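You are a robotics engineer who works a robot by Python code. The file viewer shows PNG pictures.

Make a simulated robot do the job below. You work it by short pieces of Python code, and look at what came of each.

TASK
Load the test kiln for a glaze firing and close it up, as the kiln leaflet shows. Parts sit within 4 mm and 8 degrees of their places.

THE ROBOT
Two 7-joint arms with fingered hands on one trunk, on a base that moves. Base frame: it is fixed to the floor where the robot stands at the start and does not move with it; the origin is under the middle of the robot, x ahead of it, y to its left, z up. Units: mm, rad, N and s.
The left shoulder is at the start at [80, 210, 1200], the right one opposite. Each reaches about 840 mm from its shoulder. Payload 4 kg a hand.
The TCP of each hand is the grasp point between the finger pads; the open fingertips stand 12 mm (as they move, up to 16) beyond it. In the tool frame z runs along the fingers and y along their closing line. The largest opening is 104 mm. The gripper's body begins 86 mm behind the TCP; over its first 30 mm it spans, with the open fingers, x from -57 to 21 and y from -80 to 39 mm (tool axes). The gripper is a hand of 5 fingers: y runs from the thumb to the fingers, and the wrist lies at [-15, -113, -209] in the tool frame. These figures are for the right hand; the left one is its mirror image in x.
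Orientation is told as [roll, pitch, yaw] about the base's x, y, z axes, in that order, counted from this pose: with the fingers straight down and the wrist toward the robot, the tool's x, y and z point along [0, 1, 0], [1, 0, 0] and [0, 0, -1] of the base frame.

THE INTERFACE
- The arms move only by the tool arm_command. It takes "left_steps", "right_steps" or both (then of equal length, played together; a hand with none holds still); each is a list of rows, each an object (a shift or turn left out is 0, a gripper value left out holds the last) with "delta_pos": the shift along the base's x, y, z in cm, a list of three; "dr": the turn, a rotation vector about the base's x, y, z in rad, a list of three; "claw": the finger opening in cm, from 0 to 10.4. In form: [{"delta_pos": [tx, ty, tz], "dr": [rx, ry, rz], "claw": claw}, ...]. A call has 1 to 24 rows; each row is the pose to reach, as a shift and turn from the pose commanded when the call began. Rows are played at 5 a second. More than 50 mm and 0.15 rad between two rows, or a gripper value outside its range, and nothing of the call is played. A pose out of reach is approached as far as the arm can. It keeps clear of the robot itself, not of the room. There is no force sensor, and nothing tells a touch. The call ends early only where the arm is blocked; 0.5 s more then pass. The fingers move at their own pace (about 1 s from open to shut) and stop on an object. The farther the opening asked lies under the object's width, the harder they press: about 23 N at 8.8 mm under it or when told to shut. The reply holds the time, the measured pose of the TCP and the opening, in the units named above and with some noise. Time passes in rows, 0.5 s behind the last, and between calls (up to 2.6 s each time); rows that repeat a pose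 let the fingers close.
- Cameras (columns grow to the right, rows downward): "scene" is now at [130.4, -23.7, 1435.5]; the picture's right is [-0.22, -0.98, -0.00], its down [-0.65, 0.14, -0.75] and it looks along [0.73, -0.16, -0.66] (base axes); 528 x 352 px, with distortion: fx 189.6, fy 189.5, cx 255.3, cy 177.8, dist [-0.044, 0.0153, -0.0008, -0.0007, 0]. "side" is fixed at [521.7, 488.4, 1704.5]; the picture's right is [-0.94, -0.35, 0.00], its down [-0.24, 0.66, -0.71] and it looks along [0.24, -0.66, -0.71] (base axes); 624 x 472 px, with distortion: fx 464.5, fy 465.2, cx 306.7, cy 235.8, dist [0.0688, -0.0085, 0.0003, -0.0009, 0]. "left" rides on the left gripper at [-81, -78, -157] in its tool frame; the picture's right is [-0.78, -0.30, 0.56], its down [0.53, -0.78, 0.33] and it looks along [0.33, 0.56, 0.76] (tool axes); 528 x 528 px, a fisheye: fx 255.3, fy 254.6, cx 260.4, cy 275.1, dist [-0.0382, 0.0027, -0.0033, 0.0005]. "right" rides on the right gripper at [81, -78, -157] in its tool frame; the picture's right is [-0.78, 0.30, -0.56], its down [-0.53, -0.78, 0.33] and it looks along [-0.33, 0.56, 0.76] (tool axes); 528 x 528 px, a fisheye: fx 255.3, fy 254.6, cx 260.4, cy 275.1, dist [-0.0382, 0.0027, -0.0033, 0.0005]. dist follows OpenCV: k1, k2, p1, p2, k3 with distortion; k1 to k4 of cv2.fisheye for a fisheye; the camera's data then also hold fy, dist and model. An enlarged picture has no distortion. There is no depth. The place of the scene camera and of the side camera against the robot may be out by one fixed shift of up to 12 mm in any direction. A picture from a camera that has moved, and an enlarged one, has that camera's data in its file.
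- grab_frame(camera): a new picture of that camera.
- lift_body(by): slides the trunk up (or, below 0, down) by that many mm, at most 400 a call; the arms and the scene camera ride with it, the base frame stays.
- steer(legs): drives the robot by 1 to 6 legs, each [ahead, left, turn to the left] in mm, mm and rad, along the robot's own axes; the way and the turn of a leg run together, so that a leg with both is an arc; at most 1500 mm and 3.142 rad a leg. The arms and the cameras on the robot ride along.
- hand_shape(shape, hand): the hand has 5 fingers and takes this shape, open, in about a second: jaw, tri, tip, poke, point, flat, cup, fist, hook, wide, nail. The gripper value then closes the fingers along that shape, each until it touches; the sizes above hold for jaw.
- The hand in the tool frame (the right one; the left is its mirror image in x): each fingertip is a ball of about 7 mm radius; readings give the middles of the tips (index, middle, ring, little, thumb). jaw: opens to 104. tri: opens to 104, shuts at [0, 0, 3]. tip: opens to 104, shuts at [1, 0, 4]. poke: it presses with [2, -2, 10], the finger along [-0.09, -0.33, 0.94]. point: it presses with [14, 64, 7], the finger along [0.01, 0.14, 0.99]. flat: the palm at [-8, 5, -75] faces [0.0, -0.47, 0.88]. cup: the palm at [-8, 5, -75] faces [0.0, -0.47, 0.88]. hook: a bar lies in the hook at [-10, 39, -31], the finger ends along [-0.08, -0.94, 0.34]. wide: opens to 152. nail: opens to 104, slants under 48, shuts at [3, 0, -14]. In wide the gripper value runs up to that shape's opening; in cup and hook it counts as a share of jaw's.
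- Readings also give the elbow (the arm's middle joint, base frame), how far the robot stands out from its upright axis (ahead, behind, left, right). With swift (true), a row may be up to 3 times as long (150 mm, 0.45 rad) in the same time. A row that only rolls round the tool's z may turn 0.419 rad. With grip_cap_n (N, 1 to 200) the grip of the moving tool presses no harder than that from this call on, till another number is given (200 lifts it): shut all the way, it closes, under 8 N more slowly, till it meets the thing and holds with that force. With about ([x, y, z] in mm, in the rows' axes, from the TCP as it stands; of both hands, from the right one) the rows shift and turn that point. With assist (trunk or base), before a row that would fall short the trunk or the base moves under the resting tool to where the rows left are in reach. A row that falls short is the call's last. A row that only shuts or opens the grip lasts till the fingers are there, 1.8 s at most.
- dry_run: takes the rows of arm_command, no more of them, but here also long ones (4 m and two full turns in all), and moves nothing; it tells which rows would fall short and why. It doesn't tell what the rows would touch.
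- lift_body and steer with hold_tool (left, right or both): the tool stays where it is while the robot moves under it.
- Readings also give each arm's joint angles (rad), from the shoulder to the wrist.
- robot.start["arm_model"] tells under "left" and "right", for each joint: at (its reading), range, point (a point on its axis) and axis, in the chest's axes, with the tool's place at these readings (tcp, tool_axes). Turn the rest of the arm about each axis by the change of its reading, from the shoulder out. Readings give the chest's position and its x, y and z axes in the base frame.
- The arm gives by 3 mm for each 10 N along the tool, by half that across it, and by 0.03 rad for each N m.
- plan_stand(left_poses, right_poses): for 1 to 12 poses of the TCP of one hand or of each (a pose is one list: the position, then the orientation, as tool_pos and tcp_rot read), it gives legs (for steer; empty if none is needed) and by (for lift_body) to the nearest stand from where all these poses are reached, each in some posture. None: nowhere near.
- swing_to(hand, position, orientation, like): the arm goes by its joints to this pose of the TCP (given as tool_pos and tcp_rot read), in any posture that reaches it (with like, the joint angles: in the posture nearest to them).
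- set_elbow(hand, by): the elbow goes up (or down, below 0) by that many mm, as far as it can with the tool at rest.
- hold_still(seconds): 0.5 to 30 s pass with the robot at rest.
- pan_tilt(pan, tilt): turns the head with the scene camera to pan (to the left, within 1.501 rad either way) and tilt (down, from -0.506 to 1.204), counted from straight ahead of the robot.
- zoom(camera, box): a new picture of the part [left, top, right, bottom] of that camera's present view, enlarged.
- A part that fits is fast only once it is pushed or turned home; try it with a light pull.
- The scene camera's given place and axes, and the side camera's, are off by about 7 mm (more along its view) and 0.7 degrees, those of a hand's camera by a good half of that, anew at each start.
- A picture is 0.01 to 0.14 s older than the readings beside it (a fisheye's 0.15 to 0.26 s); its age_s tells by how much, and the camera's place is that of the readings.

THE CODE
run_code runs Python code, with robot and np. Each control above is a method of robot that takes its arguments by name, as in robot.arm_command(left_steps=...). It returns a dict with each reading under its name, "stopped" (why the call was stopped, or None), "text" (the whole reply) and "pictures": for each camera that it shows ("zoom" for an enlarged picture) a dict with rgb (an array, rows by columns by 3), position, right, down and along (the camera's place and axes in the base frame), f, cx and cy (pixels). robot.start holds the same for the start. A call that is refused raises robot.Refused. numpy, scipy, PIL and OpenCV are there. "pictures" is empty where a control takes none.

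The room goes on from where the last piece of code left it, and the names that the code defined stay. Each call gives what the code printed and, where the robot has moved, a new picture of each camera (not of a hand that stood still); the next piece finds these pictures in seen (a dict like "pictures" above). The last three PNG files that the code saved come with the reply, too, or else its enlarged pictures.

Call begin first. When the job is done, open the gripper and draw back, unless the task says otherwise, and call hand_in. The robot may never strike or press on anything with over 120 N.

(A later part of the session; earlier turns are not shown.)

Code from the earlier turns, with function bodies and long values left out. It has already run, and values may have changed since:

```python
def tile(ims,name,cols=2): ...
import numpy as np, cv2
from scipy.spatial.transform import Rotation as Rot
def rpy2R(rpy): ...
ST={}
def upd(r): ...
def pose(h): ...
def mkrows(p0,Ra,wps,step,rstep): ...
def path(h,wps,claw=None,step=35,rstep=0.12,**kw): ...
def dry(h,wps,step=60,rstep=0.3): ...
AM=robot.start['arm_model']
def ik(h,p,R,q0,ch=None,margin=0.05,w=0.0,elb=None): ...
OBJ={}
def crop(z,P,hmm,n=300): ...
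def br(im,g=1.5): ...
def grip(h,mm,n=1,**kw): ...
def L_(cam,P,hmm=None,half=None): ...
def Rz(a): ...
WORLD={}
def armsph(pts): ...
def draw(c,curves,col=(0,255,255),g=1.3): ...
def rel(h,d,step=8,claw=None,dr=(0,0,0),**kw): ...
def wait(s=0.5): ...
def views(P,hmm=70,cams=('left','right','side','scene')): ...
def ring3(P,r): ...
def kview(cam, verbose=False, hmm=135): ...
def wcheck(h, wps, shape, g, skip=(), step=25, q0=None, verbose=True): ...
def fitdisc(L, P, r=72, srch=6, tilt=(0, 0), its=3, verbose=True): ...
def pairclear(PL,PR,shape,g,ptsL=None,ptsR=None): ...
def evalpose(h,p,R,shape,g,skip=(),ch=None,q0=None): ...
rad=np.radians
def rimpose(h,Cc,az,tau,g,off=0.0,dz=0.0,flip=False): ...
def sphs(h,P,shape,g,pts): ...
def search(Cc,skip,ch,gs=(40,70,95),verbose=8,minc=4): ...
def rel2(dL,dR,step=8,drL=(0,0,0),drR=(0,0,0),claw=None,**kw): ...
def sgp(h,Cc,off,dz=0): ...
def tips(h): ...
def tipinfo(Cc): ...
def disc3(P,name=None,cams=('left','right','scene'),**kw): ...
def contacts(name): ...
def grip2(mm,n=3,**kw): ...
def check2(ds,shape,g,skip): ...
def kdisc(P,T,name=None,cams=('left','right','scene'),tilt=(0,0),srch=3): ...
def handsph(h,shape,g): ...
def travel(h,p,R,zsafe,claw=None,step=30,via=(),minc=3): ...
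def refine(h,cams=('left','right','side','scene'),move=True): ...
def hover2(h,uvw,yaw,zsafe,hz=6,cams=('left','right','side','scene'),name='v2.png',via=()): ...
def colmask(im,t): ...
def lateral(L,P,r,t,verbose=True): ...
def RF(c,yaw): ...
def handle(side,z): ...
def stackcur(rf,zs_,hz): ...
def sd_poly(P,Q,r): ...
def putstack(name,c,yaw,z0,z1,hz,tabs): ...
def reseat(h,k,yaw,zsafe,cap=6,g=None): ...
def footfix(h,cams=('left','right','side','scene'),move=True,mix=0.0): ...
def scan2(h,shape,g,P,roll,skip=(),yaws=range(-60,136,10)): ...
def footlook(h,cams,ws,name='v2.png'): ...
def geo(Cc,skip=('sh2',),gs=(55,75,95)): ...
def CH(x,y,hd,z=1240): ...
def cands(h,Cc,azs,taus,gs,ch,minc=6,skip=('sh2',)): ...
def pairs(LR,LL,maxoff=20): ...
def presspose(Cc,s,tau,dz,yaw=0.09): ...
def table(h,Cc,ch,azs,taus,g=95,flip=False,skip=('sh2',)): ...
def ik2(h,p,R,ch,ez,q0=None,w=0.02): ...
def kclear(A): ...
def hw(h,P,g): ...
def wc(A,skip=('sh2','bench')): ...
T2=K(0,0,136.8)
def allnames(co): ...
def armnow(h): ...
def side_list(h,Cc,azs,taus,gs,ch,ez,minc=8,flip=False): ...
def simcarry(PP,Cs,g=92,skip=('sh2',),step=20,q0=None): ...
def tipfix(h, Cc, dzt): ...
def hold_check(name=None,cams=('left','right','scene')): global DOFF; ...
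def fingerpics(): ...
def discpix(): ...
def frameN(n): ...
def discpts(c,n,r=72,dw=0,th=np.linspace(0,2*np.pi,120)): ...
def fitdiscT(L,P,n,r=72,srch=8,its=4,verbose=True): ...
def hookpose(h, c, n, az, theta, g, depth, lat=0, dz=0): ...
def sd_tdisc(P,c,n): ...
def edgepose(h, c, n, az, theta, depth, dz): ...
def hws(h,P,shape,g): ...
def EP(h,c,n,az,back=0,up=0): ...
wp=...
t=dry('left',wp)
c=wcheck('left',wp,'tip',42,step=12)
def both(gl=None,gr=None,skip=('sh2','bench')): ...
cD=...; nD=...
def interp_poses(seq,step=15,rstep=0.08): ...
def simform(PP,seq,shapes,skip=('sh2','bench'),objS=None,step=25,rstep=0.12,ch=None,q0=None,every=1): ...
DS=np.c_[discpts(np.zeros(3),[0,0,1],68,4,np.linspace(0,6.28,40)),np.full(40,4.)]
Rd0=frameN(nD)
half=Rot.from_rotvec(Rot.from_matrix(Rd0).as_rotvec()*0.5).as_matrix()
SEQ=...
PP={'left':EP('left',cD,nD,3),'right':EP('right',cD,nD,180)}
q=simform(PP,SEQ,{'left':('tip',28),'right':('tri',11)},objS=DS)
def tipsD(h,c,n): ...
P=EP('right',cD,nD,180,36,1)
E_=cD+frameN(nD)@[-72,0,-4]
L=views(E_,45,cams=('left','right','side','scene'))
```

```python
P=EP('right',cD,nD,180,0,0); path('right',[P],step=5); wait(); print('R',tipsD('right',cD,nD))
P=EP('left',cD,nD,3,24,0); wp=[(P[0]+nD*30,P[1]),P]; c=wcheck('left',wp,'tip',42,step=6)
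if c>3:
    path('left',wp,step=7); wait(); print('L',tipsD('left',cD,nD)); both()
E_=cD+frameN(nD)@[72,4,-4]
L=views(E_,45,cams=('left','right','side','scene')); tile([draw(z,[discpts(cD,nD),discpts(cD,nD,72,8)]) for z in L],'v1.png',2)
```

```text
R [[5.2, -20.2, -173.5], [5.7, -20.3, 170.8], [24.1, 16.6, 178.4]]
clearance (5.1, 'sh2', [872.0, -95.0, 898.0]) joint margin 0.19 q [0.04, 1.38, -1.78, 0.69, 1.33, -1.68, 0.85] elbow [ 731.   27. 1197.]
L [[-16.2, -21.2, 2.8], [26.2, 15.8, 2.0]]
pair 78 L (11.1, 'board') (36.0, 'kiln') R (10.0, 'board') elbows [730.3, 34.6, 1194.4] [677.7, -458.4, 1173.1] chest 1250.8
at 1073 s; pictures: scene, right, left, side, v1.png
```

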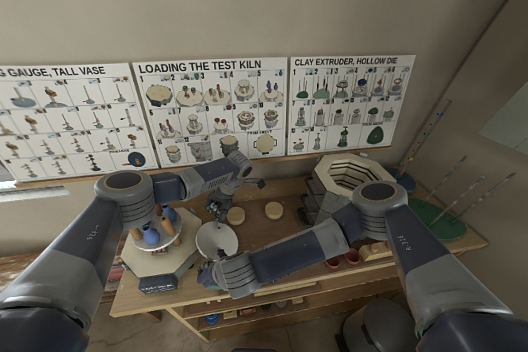

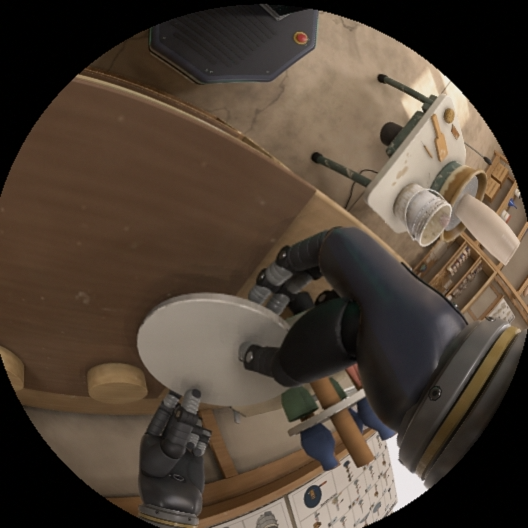

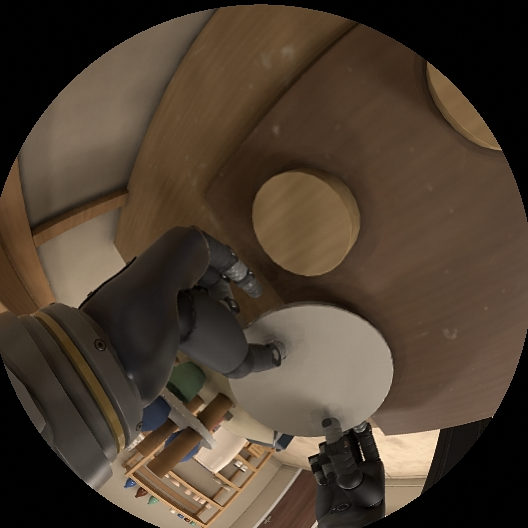

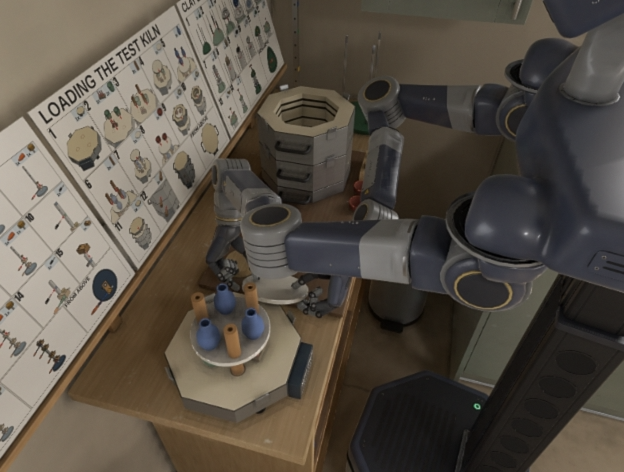

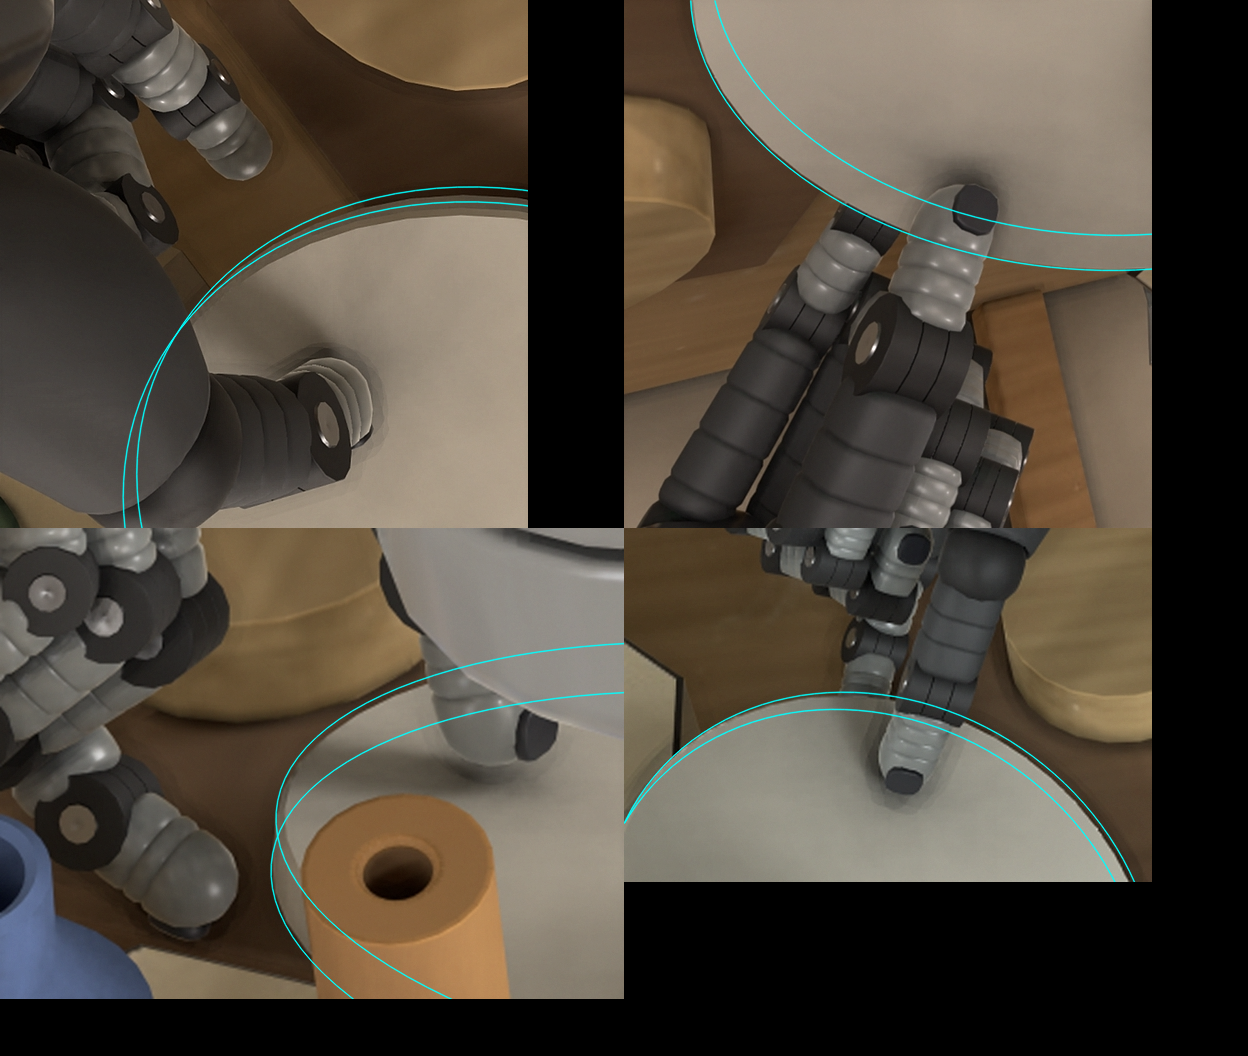

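```python
F=frameN(nD)
rel('right',F@[1.5,0,1.8],step=3); rel('left',F@[-25,-1,0],step=4); wait(); print('R',tipsD('right',cD,nD),'L',tipsD('left',cD,nD))
grip('right',0,4,grip_cap_n=7); wait(); print('R',tipsD('right',cD,nD),ST['right_finger_gap'])
grip('left',0,4,grip_cap_n=4); wait(); print('L',tipsD('left',cD,nD),ST['left_finger_gap'])
grip('right',0,3,grip_cap_n=14); wait(); print('R',tipsD('right',cD,nD),ST['right_finger_gap'])
L=views(cD,100); c1,n1=fitdiscT(L,cD,nD,srch=4)
ims=[]
for E_,cams in((cD+F@[72,4,-4],('left','side','scene')),(cD+F@[-72,0,-4],('right','side','left'))):
    for cam in cams: ims.append(br(crop(L_(cam,E_,50),E_,45,400)))
tile(ims,'v1.png',3)
```

```text
R [[6.1, -18.3, -172.4], [6.9, -18.4, 171.7], [25.2, 18.5, 179.8]] L [[8.3, -19.8, 3.3], [50.7, 17.2, 2.8]]
R [[14.2, -7.4, -170.8], [13.8, -7.7, 171.2], [23.4, 11.6, 179.5]] 7.0
L [[15.4, -12.8, 3.5], [45.4, 11.8, 4.4]] 28.0
R [[14.3, -7.5, -171.1], [13.5, -8.0, 171.6], [23.5, 10.0, 179.6]] 5.5
disc [ 802.8 -101.5  901.9] normal [0.036, -0.462, 0.886] tilt 27.6 toward az -86 inl 263 / 315
at 1082 s; pictures: scene, right, left, side, v1.png
```

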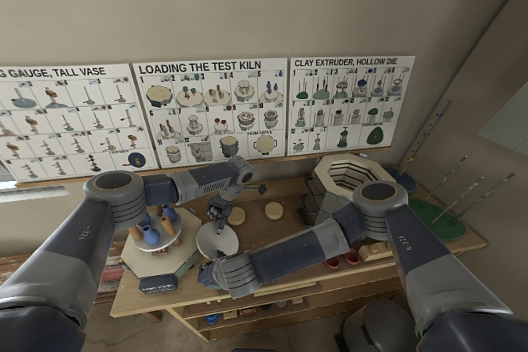

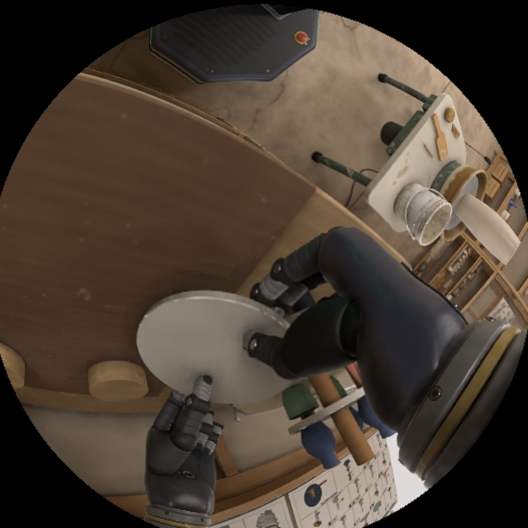

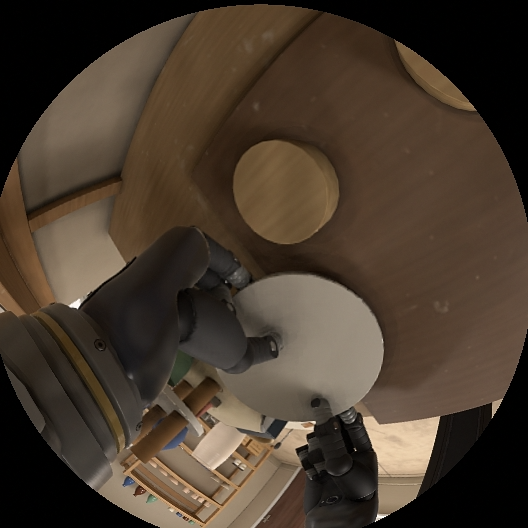

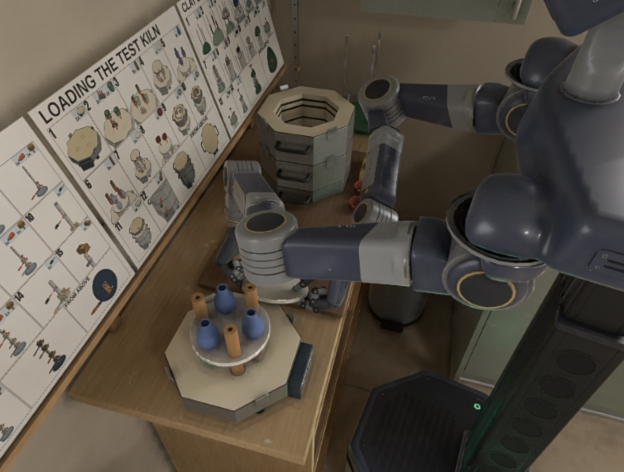

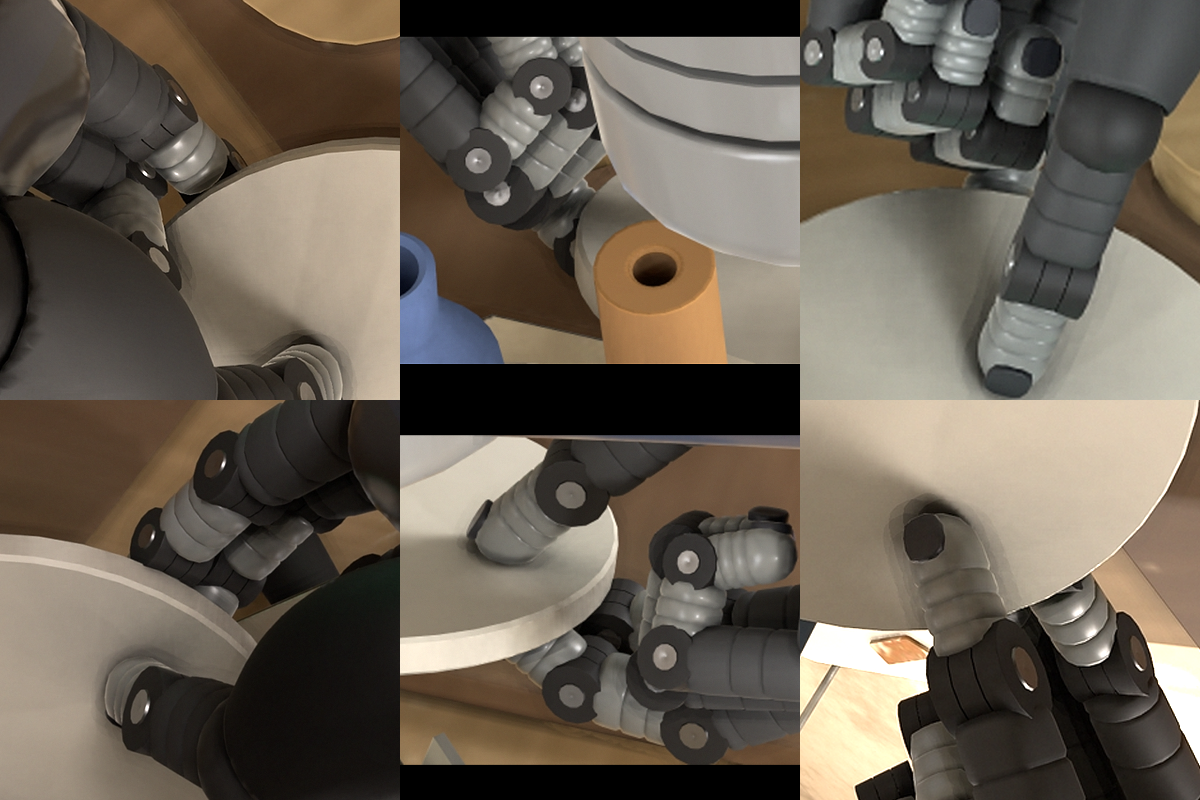

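```python
grip('right',17,3); rel('right',F@[-3,0,-1],step=3); grip('right',0,4,grip_cap_n=7); grip('right',0,2,grip_cap_n=14); wait(); print('R',tipsD('right',cD,nD),ST['right_finger_gap'],'L',tipsD('left',cD,nD))
L=views(cD,100); cD,nD=fitdiscT(L,cD,nD,srch=3)
FORM={'c':cD.copy(),'R':frameN(nD),'P':{h:pose(h) for h in('left','right')}}
def carry(seq,step=6,rstep=0.03):
    # moves both hands as one rigid body with the load; FORM holds the nominal state
    ps=interp_poses([(FORM['c'],FORM['R'])]+[(np.array(c,float),R) for c,R in seq],step,rstep)
    while ps:
        n=len(ps) if len(ps)<=24 else int(np.ceil(len(ps)/np.ceil(len(ps)/24))); part,ps=ps[:n],ps[n:]; rows={}; new={}
        for h,(p0,Ra) in FORM['P'].items():
            rr=[]
            for c,Rd in part:
                M=Rd@FORM['R'].T; p=c+M@(p0-FORM['c']); rr.append({'delta_pos':list(map(float,(p-p0)/10)),'dr':list(map(float,Rot.from_matrix(M).as_rotvec()))})
            rows[h+'_steps']=rr; new[h]=(p,M@Ra)
        t=robot.dry_run(**rows)['text']; assert 'every row' in t,t
        r=upd(robot.arm_command(**rows)); FORM.update(c=part[-1][0],R=part[-1][1],P=new)
        if r.get('stopped'): print('STOPPED',r['stopped']); return False
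    wait(); print('at',FORM['c'],'hand errors',[(pose(h)[0]-FORM['P'][h][0]).round(1).tolist() for h in FORM['P']],'gaps',ST['left_finger_gap'],ST['right_finger_gap']); return True
def dcheck(name='v1.png',cams=('left','right','side','scene')):
    L=views(FORM['c'],100,cams); c,n=fitdiscT(L,FORM['c'],FORM['R'][:,2],srch=5); print('   off nominal',c-FORM['c'],'R',tipsD('right',c,n),'L',tipsD('left',c,n))
    if name: tile([draw(crop(z,FORM['c'],100,420),[discpts(c,n)]) for z in L],name,2 if len(L)==4 else 3)
    return c,n
carry([(cD+[0,-5,14],FORM['R'])],step=2); c,n=dcheck()
```

```text
R [[9.0, -6.4, -171.2], [9.4, -6.7, 172.8], [17.6, 12.6, -179.3]] 5.9 L [[15.5, -12.4, 2.4], [45.1, 13.7, 2.1]]
disc [ 802.5 -101.8  901.5] normal [0.029, -0.458, 0.888] tilt 27.3 toward az -86 inl 233 / 306
at [ 802.5 -106.8  915.5] hand errors [[0.0, 1.0, -1.4], [2.3, 1.0, 0.0]] gaps 28.7 5.6
disc [ 803.1 -107.   916.1] normal [0.02, -0.457, 0.889] tilt 27.2 toward az -87 inl 192 / 292
   off nominal [ 0.6 -0.2  0.5] R [[11.1, -8.2, -174.0], [10.9, -7.5, 170.5], [19.5, 11.8, 178.3]] L [[15.7, -16.3, 3.2], [45.3, 10.8, 5.1]]
at 1090 s; pictures: scene, right, left, side, v1.png
```

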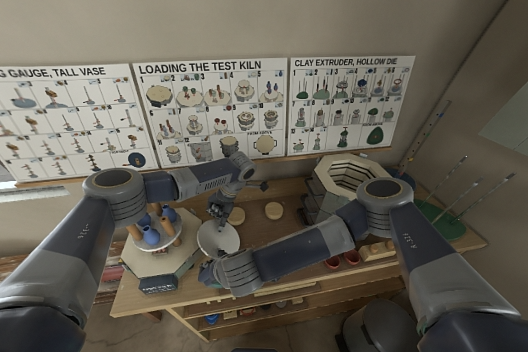

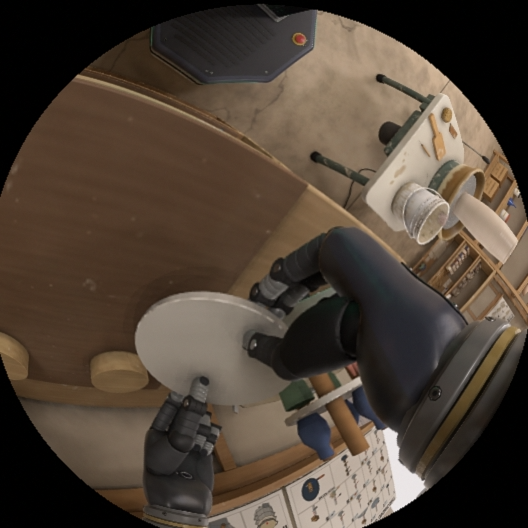

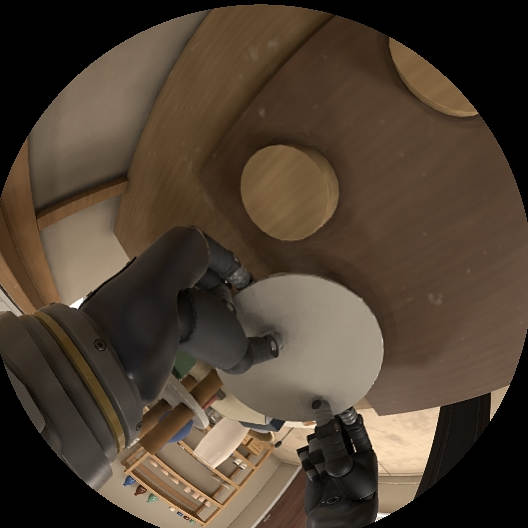

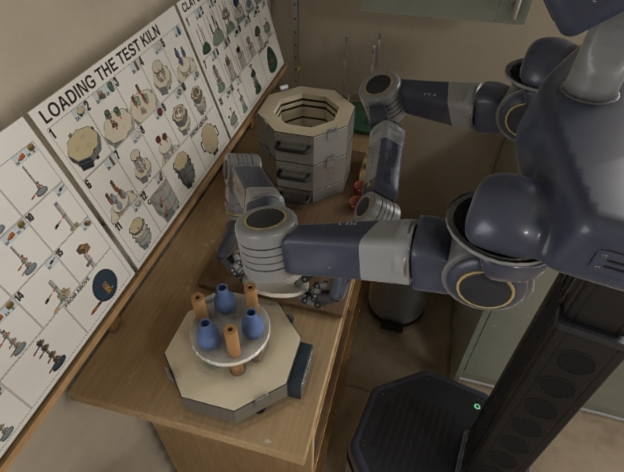

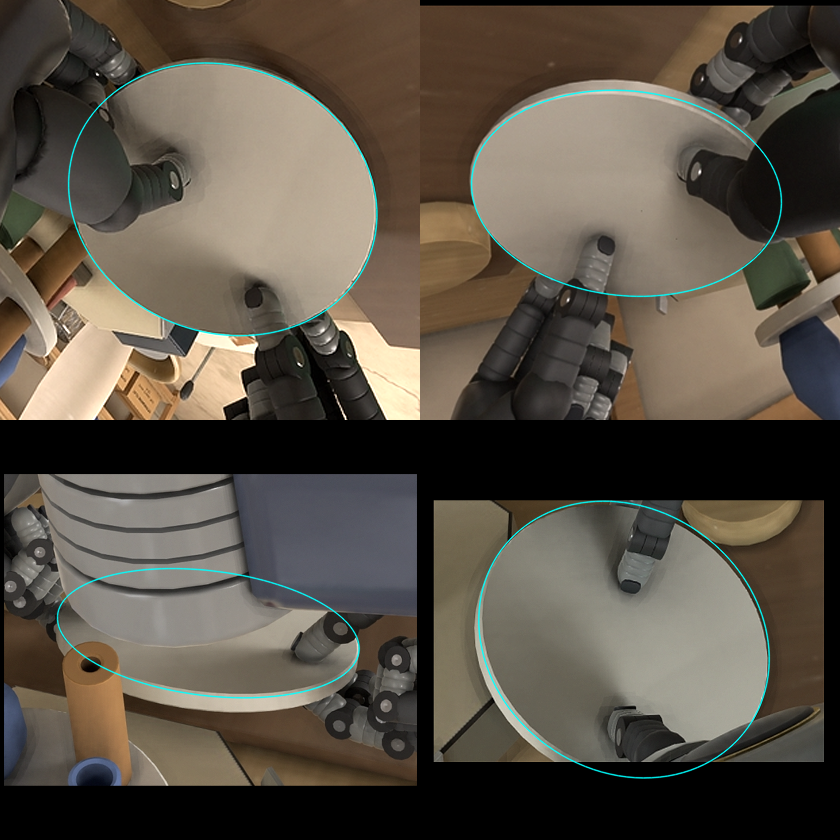

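```python
Rd0=FORM['R'].copy(); half=Rot.from_rotvec(Rot.from_matrix(Rd0).as_rotvec()*0.5).as_matrix()
carry([(cD+[0,-24,28],half)],step=4,rstep=0.025); dcheck(None)
carry([(np.array([803,-135,940.]),np.eye(3))],step=4,rstep=0.025); c,n=dcheck(); both()
PP={h:pose(h) for h in('left','right')}
SEQ=[(FORM['c'],FORM['R']),(np.array([805,-140,950.]),Rz(rad(33))),(np.array([810,-135,1095.]),Rz(rad(33))),(T2+[0,0,38],Rz(rad(33))),(T2,Rz(rad(33)))]
q=simform(PP,SEQ,{'left':('tip',28),'right':('tri',8)},objS=DS,step=40,rstep=0.15); print(q)
```

```text
at [ 802.5 -125.8  929.5] hand errors [[-0.8, 0.8, -0.9], [1.3, 0.8, -0.9]] gaps 28.7 4.8
disc [ 801.7 -126.5  929.2] normal [0.015, -0.289, 0.957] tilt 16.8 toward az -87 inl 203 / 256
   off nominal [-0.8 -0.7 -0.4] R [[11.0, -8.0, -174.2], [11.5, -7.8, 171.8], [19.4, 10.6, 178.1]] L [[15.2, -15.4, 3.5], [43.7, 11.5, 8.0]]
at [ 803. -135.  940.] hand errors [[0.2, 2.7, -2.2], [1.1, 2.1, -0.5]] gaps 26.9 4.5
disc [ 802.6 -131.3  939.4] normal [-0.0, 0.0, 1.0] tilt 0.0 toward az 92 inl 104 / 223
   off nominal [-0.4  3.7 -0.6] R [[9.9, -8.6, -171.4], [11.2, -6.4, 173.2], [20.0, 10.3, -177.5]] L [[13.6, -15.3, 3.1], [43.5, 10.4, 3.8]]
pair 65 L (33.8, 'puck1') (46.0, 'kiln') R (51.1, 'board') elbows [710.1, 129.1, 1189.9] [692.2, -389.9, 1235.6] chest 1247.9
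[ 803. -135.  940.] l dq0.00 q4 1.14 q6 -1.52 mg0.49(j6) (33.4, 'puck1') e0 | r dq0.00 q4 1.69 q6 -1.35 mg0.64(j3) (50.0, 'board') e0 64 (19.9, 'kiln')
[ 804. -136.  942.] l dq0.14 q4 1.18 q6 -1.53 mg0.48(j6) (37.7, 'kiln') e0 | r dq0.11 q4 1.78 q6 -1.27 mg0.61(j3) (52.5, 'board') e0 64 (22.6, 'kiln')
[ 804. -138.  945.] l dq0.15 q4 1.22 q6 -1.53 mg0.48(j6) (33.8, 'kiln') e0 | r dq0.13 q4 1.86 q6 -1.18 mg0.58(j3) (55.0, 'board') e0 64 (25.3, 'kiln')
[ 804. -139.  948.] l dq0.15 q4 1.27 q6 -1.54 mg0.47(j6) (33.5, 'kiln') e0 | r dq0.16 q4 1.91 q6 -1.07 mg0.55(j3) (57.5, 'board') e0 64 (28.0, 'kiln')
[ 805. -140.  950.] l dq0.16 q4 1.33 q6 -1.54 mg0.46(j6) (31.5, 'kiln') e0 | r dq0.19 q4 1.94 q6 -0.94 mg0.52(j2) (60.0, 'board') e0 64 (30.6, 'kiln')
[ 806. -139.  986.] l dq0.06 q4 1.34 q6 -1.61 mg0.40(j6) (47.2, 'sh1') e0 | r dq0.13 q4 1.97 q6 -0.97 mg0.43(j2) (96.3, 'board') e0 64 (61.9, 'kiln')
[ 808. -138. 1022.] l dq0.06 q4 1.35 q6 -1.67 mg0.34(j6) (50.4, 'poster') e0 | r dq0.13 q4 1.99 q6 -1.01 mg0.35(j2) (131.8, 'kiln') e0 64 (78.0, 'sh1')
[ 809. -136. 1059.] l dq0.07 q4 1.33 q6 -1.74 mg0.27(j6) (49.1, 'poster') e0 | r dq0.13 q4 1.98 q6 -1.06 mg0.28(j2) (156.4, 'kiln') e0 64 (79.3, 'l2')
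[ 810. -135. 1095.] l dq0.07 q4 1.30 q6 -1.80 mg0.21(j6) (47.7, 'poster') e0 | r dq0.12 q4 1.97 q6 -1.12 mg0.21(j2) (173.2, 'l2') e0 64 (88.1, 'l2')
[ 811. -100. 1095.] l dq0.09 q4 1.33 q6 -1.81 mg0.20(j6) (44.1, 'poster') e0 | r dq0.14 q4 1.88 q6 -1.15 mg0.22(j2) (140.1, 'l2') e0 64 (59.5, 'l2')
[ 811.  -66. 1095.] l dq0.08 q4 1.34 q6 -1.81 mg0.19(j6) (40.5, 'poster') e0 | r dq0.13 q4 1.79 q6 -1.17 mg0.24(j2) (107.7, 'l2') e0 64 (40.2, 'l2')
[ 812.  -31. 1095.] l dq0.08 q4 1.34 q6 -1.82 mg0.19(j6) (35.2, 'v3') e0 | r dq0.12 q4 1.69 q6 -1.19 mg0.25(j2) (77.1, 'l2') e0 64 (37.6, 'l2')
[ 813.    3. 1095.] l dq0.09 q4 1.32 q6 -1.83 mg0.18(j6) (26.6, 'l1') e0 | r dq0.12 q4 1.57 q6 -1.21 mg0.27(j2) (50.4, 'l2') e0 64 (39.5, 'l1')
[ 814.   38. 1095.] l dq0.09 q4 1.29 q6 -1.83 mg0.18(j6) (16.7, 'l1') e0 | r dq0.13 q4 1.45 q6 -1.23 mg0.30(j2) (33.9, 'l2') e0 64 (37.5, 'l1')
[ 814.   72. 1095.] l dq0.10 q4 1.25 q6 -1.83 mg0.18(j6) (25.4, 'l1') e0 | r dq0.14 q4 1.31 q6 -1.24 mg0.33(j2) (28.0, 'l2') e0 64 (37.6, 'l3')
[ 814.   72. 1057.] l dq0.07 q4 1.28 q6 -1.77 mg0.24(j6) (10.5, 'v1') e0 | r dq0.07 q4 1.32 q6 -1.18 mg0.39(j2) (8.6, 'v2') e0 64 (0.6, 'l3')
{'left': array([ 1. ,  1.5, -1.4,  1.3,  1.5, -1.8,  1. ]), 'right': array([-0.4,  1.8, -1.8,  1.3,  1.4, -1.2, -2. ])}
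at 1096 s; pictures: scene, right, left, side, v1.png
```

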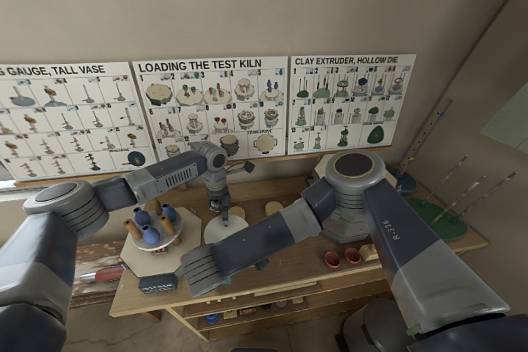

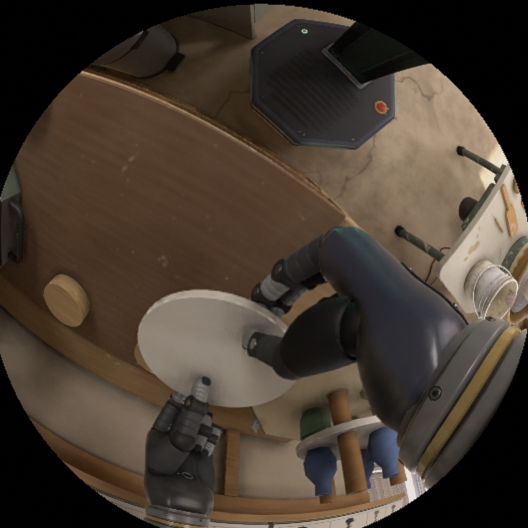

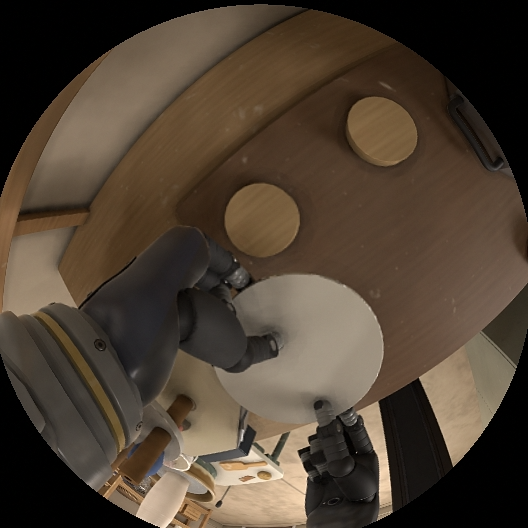

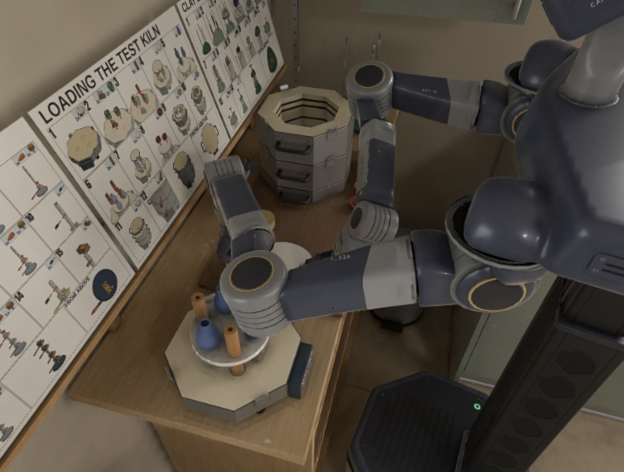

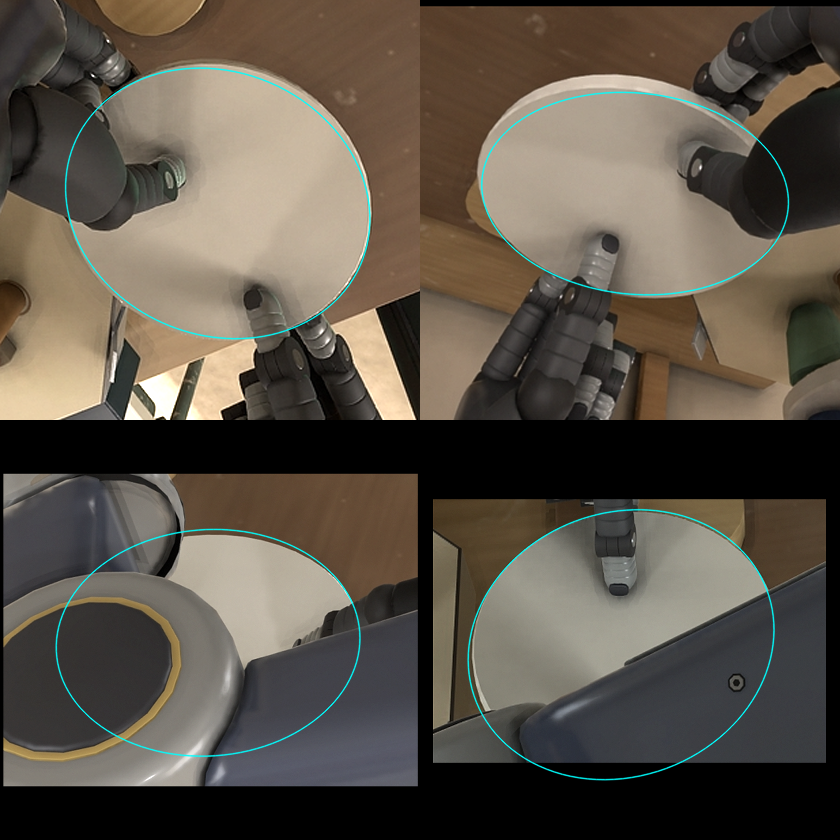

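```python
def frameN(n):
    n=np.array(n,float); n/=np.linalg.norm(n); a=np.cross([0,0,1.],n); s=np.linalg.norm(a)
    return np.eye(3) if s<1e-14 else Rot.from_rotvec(a/s*np.arctan2(s,n[2])).as_matrix()
NEST=np.array([0,-0.06,1])
def dcheck(name='v1.png',cams=('left','right')):
    global NEST
    L=views(FORM['c'],100,cams); c,n=fitdiscT(L,FORM['c'],NEST,srch=6,its=5); NEST=n.copy(); print('   off nominal',c-FORM['c'],'R',tipsD('right',c,n),'L',tipsD('left',c,n))
    if name: tile([draw(z,[discpts(c,n)]) for z in L],name,2 if len(L)!=3 else 3)
    return c,n
c,n=dcheck(); print(ST['right_tcp_rot'],pose('right')[1].round(3).tolist(),pose('left')[1].round(3).tolist())
```

```text
disc [ 802.6 -133.8  939.8] normal [-0.005, -0.06, 0.998] tilt 3.4 toward az -95 inl 104 / 163
   off nominal [-0.4  1.2 -0.2] R [[10.0, -8.3, -173.1], [10.8, -7.0, 171.4], [20.0, 10.1, 179.3]] L [[13.6, -16.3, 4.5], [43.1, 9.6, 9.7]]
[-0.002, 1.08, 3.137] [[-0.003, -0.471, 0.882], [-1.0, 0.002, -0.002], [-0.001, -0.882, -0.471]] [[-0.053, 0.767, -0.639], [0.999, 0.038, -0.036], [-0.003, -0.64, -0.768]]
at 1096 s; pictures: v1.png
```

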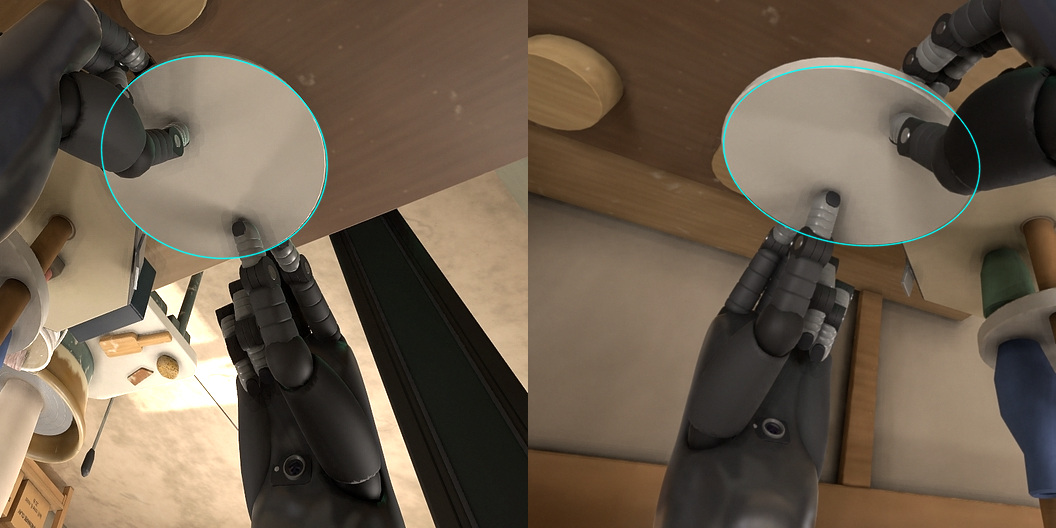

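```python
FORM.update(c=c.copy(),R=frameN(n))
carry([(np.array([803,-137,942.]),np.eye(3))],rstep=0.02); NEST=np.array([0.002,-0.005,1])
carry([(np.array([805,-142,948.]),Rz(rad(33)))],step=4,rstep=0.025); c,n=dcheck(cams=('left','right','scene')); both()
```

```text
at [ 803. -137.  942.] hand errors [[0.2, 1.0, -1.9], [0.9, 2.1, -0.0]] gaps 26.8 3.9
at [ 805. -142.  948.] hand errors [[-0.8, 0.8, -2.8], [2.3, 0.5, -1.1]] gaps 28.0 3.9
disc [ 805.6 -143.1  947.5] normal [0.01, -0.002, 1.0] tilt 0.6 toward az -13 inl 119 / 221
   off nominal [ 0.6 -1.1 -0.5] R [[11.6, -9.2, -138.8], [11.3, -9.3, -154.6], [20.7, 10.6, -148.9]] L [[13.8, -15.7, 37.2], [43.8, 10.2, 40.4]]
pair 63 L (29.4, 'kiln') (29.0, 'kiln') R (58.7, 'board') elbows [678.6, 181.3, 1178.8] [678.6, -486.8, 1278.9] chest 1254.5
at 1104 s; pictures: scene, right, left, side, v1.png
```

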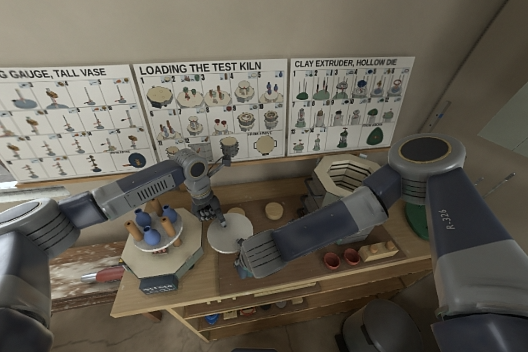

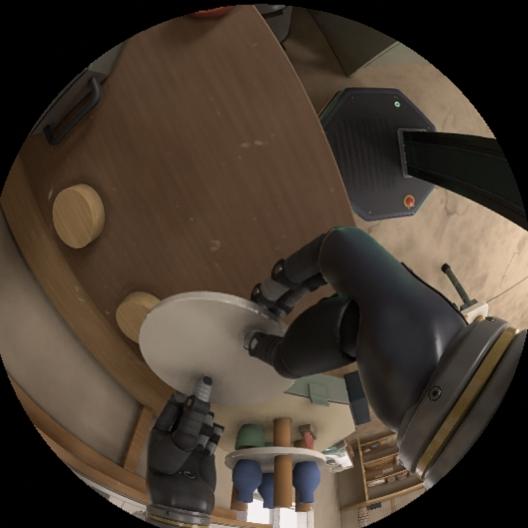

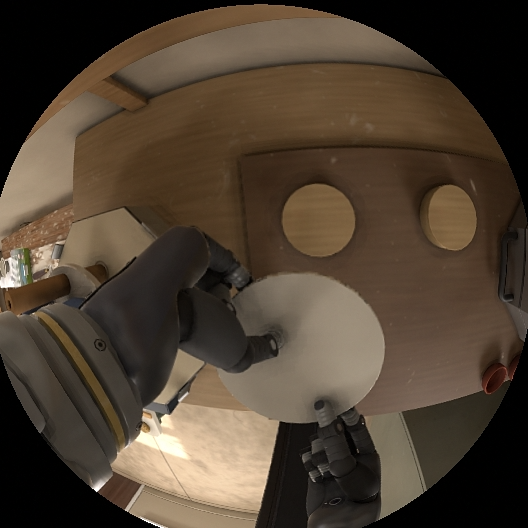

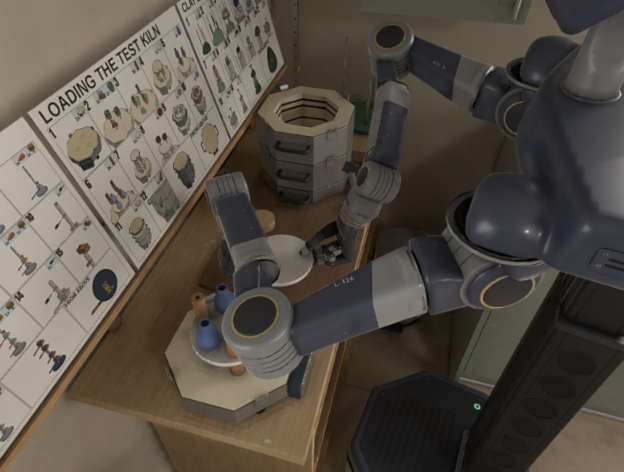

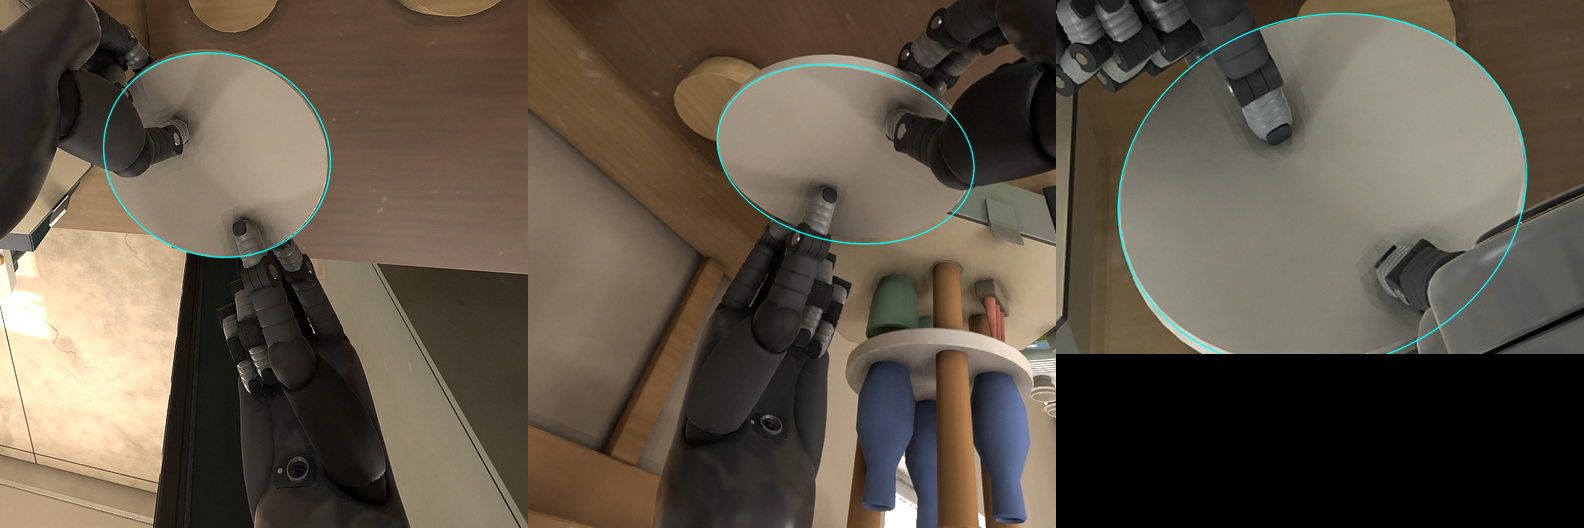

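```python
def resync():
    # after a trunk or base move: carry the nominal state along with the hands
    d=np.mean([pose(h)[0]-FORM['P'][h][0] for h in FORM['P']],0); FORM['c']=FORM['c']+d; FORM['P']={h:(p+d,R) for h,(p,R) in FORM['P'].items()}
FORM.update(c=c.copy(),P={h:pose(h) for h in('left','right')})
upd(robot.lift_body(by=60)); wait(); resync(); print(FORM['c'],ST['chest position'])
carry([(np.array([810,-135,1095.]),FORM['R'])],step=7); c,n=dcheck(None)
carry([(np.array([812,-60,1095.]),FORM['R'])],step=5); c,n=dcheck(); both()
PP={h:pose(h) for h in('left','right')}
q=simform(PP,[(FORM['c'],FORM['R']),(T2+[0,0,38],FORM['R']),(T2,FORM['R'])],{'left':('tip',28),'right':('tri',8)},objS=DS,step=35)
```

```text
[ 805.3 -142.1 1008.2] [337.8, -177.3, 1308.6]
at [ 810. -135. 1095.] hand errors [[1.1, -2.3, -0.3], [-1.1, -0.6, 0.9]] gaps 28.6 3.9
disc [ 810.3 -135.3 1094.5] normal [0.011, 0.02, 1.0] tilt 1.3 toward az 60 inl 111 / 127
   off nominal [ 0.3 -0.3 -0.5] R [[10.5, -8.7, -139.7], [10.0, -8.5, -155.3], [19.2, 11.4, -149.4]] L [[14.1, -14.7, 35.5], [43.7, 10.3, 37.3]]
at [ 812.  -60. 1095.] hand errors [[0.3, 0.9, -0.1], [-0.1, 0.0, 1.4]] gaps 28.5 5.2
disc [ 811.5  -59.4 1093.4] normal [-0.001, 0.036, 0.999] tilt 2.1 toward az 91 inl 69 / 129
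   off nominal [-0.5  0.6 -1.6] R [[11.4, -5.5, -137.3], [11.4, -6.7, -154.4], [19.5, 12.0, -146.6]] L [[12.8, -13.5, 37.7], [42.4, 10.7, 41.4]]
pair 64 L (42.6, 'poster') (55.0, 'l1') R (103.5, 'l2') elbows [649.6, 227.2, 1280.1] [685.7, -424.5, 1384.0] chest 1312.5
[ 812.  -60. 1095.] l dq0.00 q4 1.40 q6 -1.65 mg0.35(j6) (42.6, 'poster') e0 | r dq0.00 q4 1.77 q6 -1.15 mg0.37(j2) (103.7, 'l2') e0 63 (38.7, 'l2')
[ 813.  -27. 1095.] l dq0.08 q4 1.39 q6 -1.66 mg0.35(j6) (33.9, 'v3') e0 | r dq0.11 q4 1.67 q6 -1.17 mg0.39(j2) (74.4, 'l2') e0 63 (37.8, 'l2')
[ 813.    6. 1095.] l dq0.08 q4 1.37 q6 -1.67 mg0.34(j6) (25.5, 'l1') e0 | r dq0.11 q4 1.55 q6 -1.19 mg0.41(j2) (49.0, 'l2') e0 63 (38.9, 'l1')
[ 814.   39. 1095.] l dq0.09 q4 1.34 q6 -1.67 mg0.34(j6) (16.3, 'l1') e0 | r dq0.12 q4 1.43 q6 -1.20 mg0.43(j2) (33.6, 'l2') e0 63 (37.6, 'l1')
[ 814.   72. 1095.] l dq0.09 q4 1.29 q6 -1.68 mg0.33(j6) (24.0, 'l1') e0 | r dq0.14 q4 1.29 q6 -1.21 mg0.45(j2) (28.6, 'l2') e0 63 (37.6, 'l3')
[ 814.   72. 1076.] l dq0.03 q4 1.29 q6 -1.64 mg0.36(j6) (13.9, 'l1') e0 | r dq0.03 q4 1.29 q6 -1.19 mg0.49(j2) (12.3, 'l2') e0 63 (18.7, 'l3')
[ 814.   72. 1057.] l dq0.03 q4 1.29 q6 -1.61 mg0.40(j6) (12.4, 'v1') e0 | r dq0.04 q4 1.28 q6 -1.16 mg0.52(j2) (6.3, 'l2') e0 63 (0.6, 'l3')
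at 1113 s; pictures: scene, right, left, side, v1.png
```

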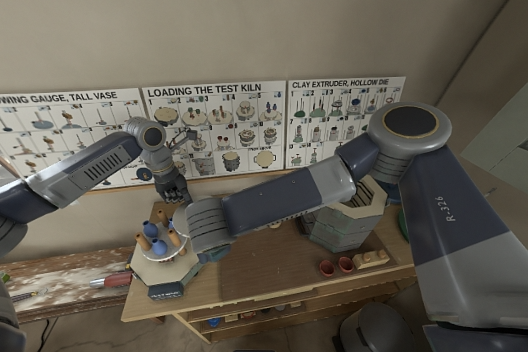

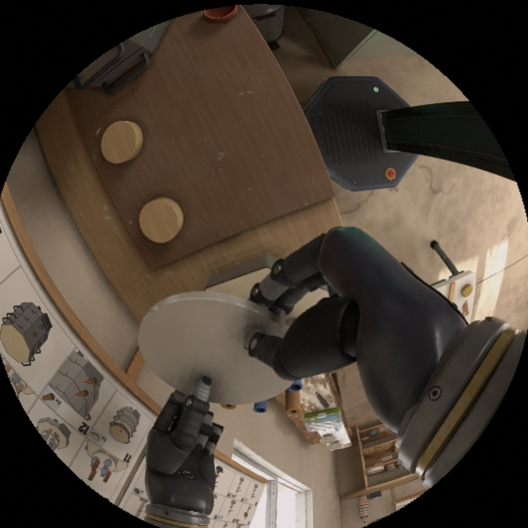

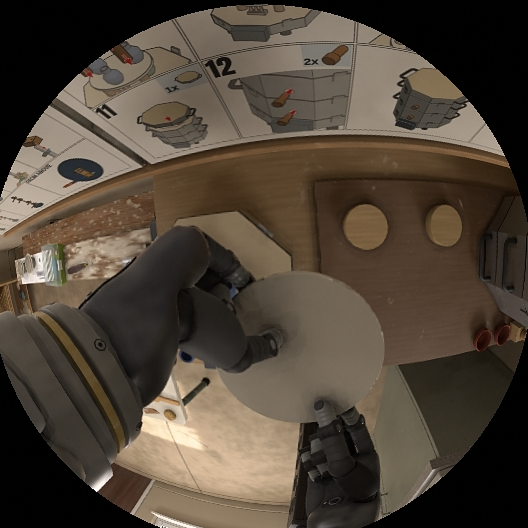

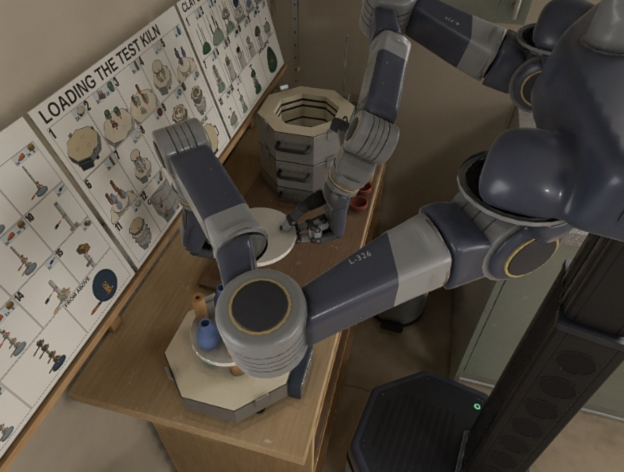

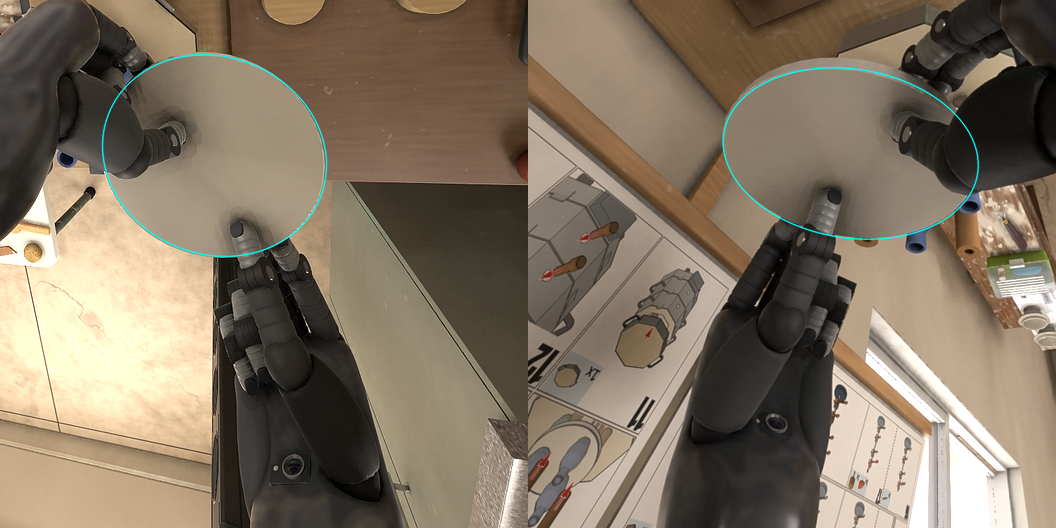

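```python
carry([(T2+[0,0,38],FORM['R'])],step=5); NEST=np.array([0.002,0.01,1]); c,n=dcheck(None); both()
for cam in('left','right','side','scene'): kview(cam,True)
L=views(T2+[0,0,10],105); tile([draw(z,[discpts(c,n)]+[ring3(OBJ[k],10.5) for k in('l1','l2','l3')]) for z in L],'v1.png',2)
```

```text
at [ 814.5   72.3 1094.7] hand errors [[1.2, -0.2, -0.4], [-0.1, 0.4, -0.2]] gaps 28.4 6.6
disc [ 815.4   71.9 1093.6] normal [0.023, 0.034, 0.999] tilt 2.3 toward az 56 inl 96 / 107
   off nominal [ 1.  -0.4 -1.1] R [[11.5, -8.5, -138.9], [11.7, -8.3, -157.3], [19.0, 9.0, -148.8]] L [[13.0, -13.2, 37.5], [42.8, 11.2, 41.4]]
pair 63 L (22.9, 'l1') (23.0, 'l1') R (27.6, 'l2') elbows [595.2, 276.1, 1281.7] [673.5, -300.2, 1358.7] chest 1313.4
left shift [-0.3  0.1  0. ] 2.26
right shift [0.  0.5 0. ] 1.96
side shift [-0.3 -0.3  0. ] 2.06
scene shift [ 2.6 -2.7  0. ] 1.49
at 1120 s; pictures: scene, right, left, side, v1.png
```

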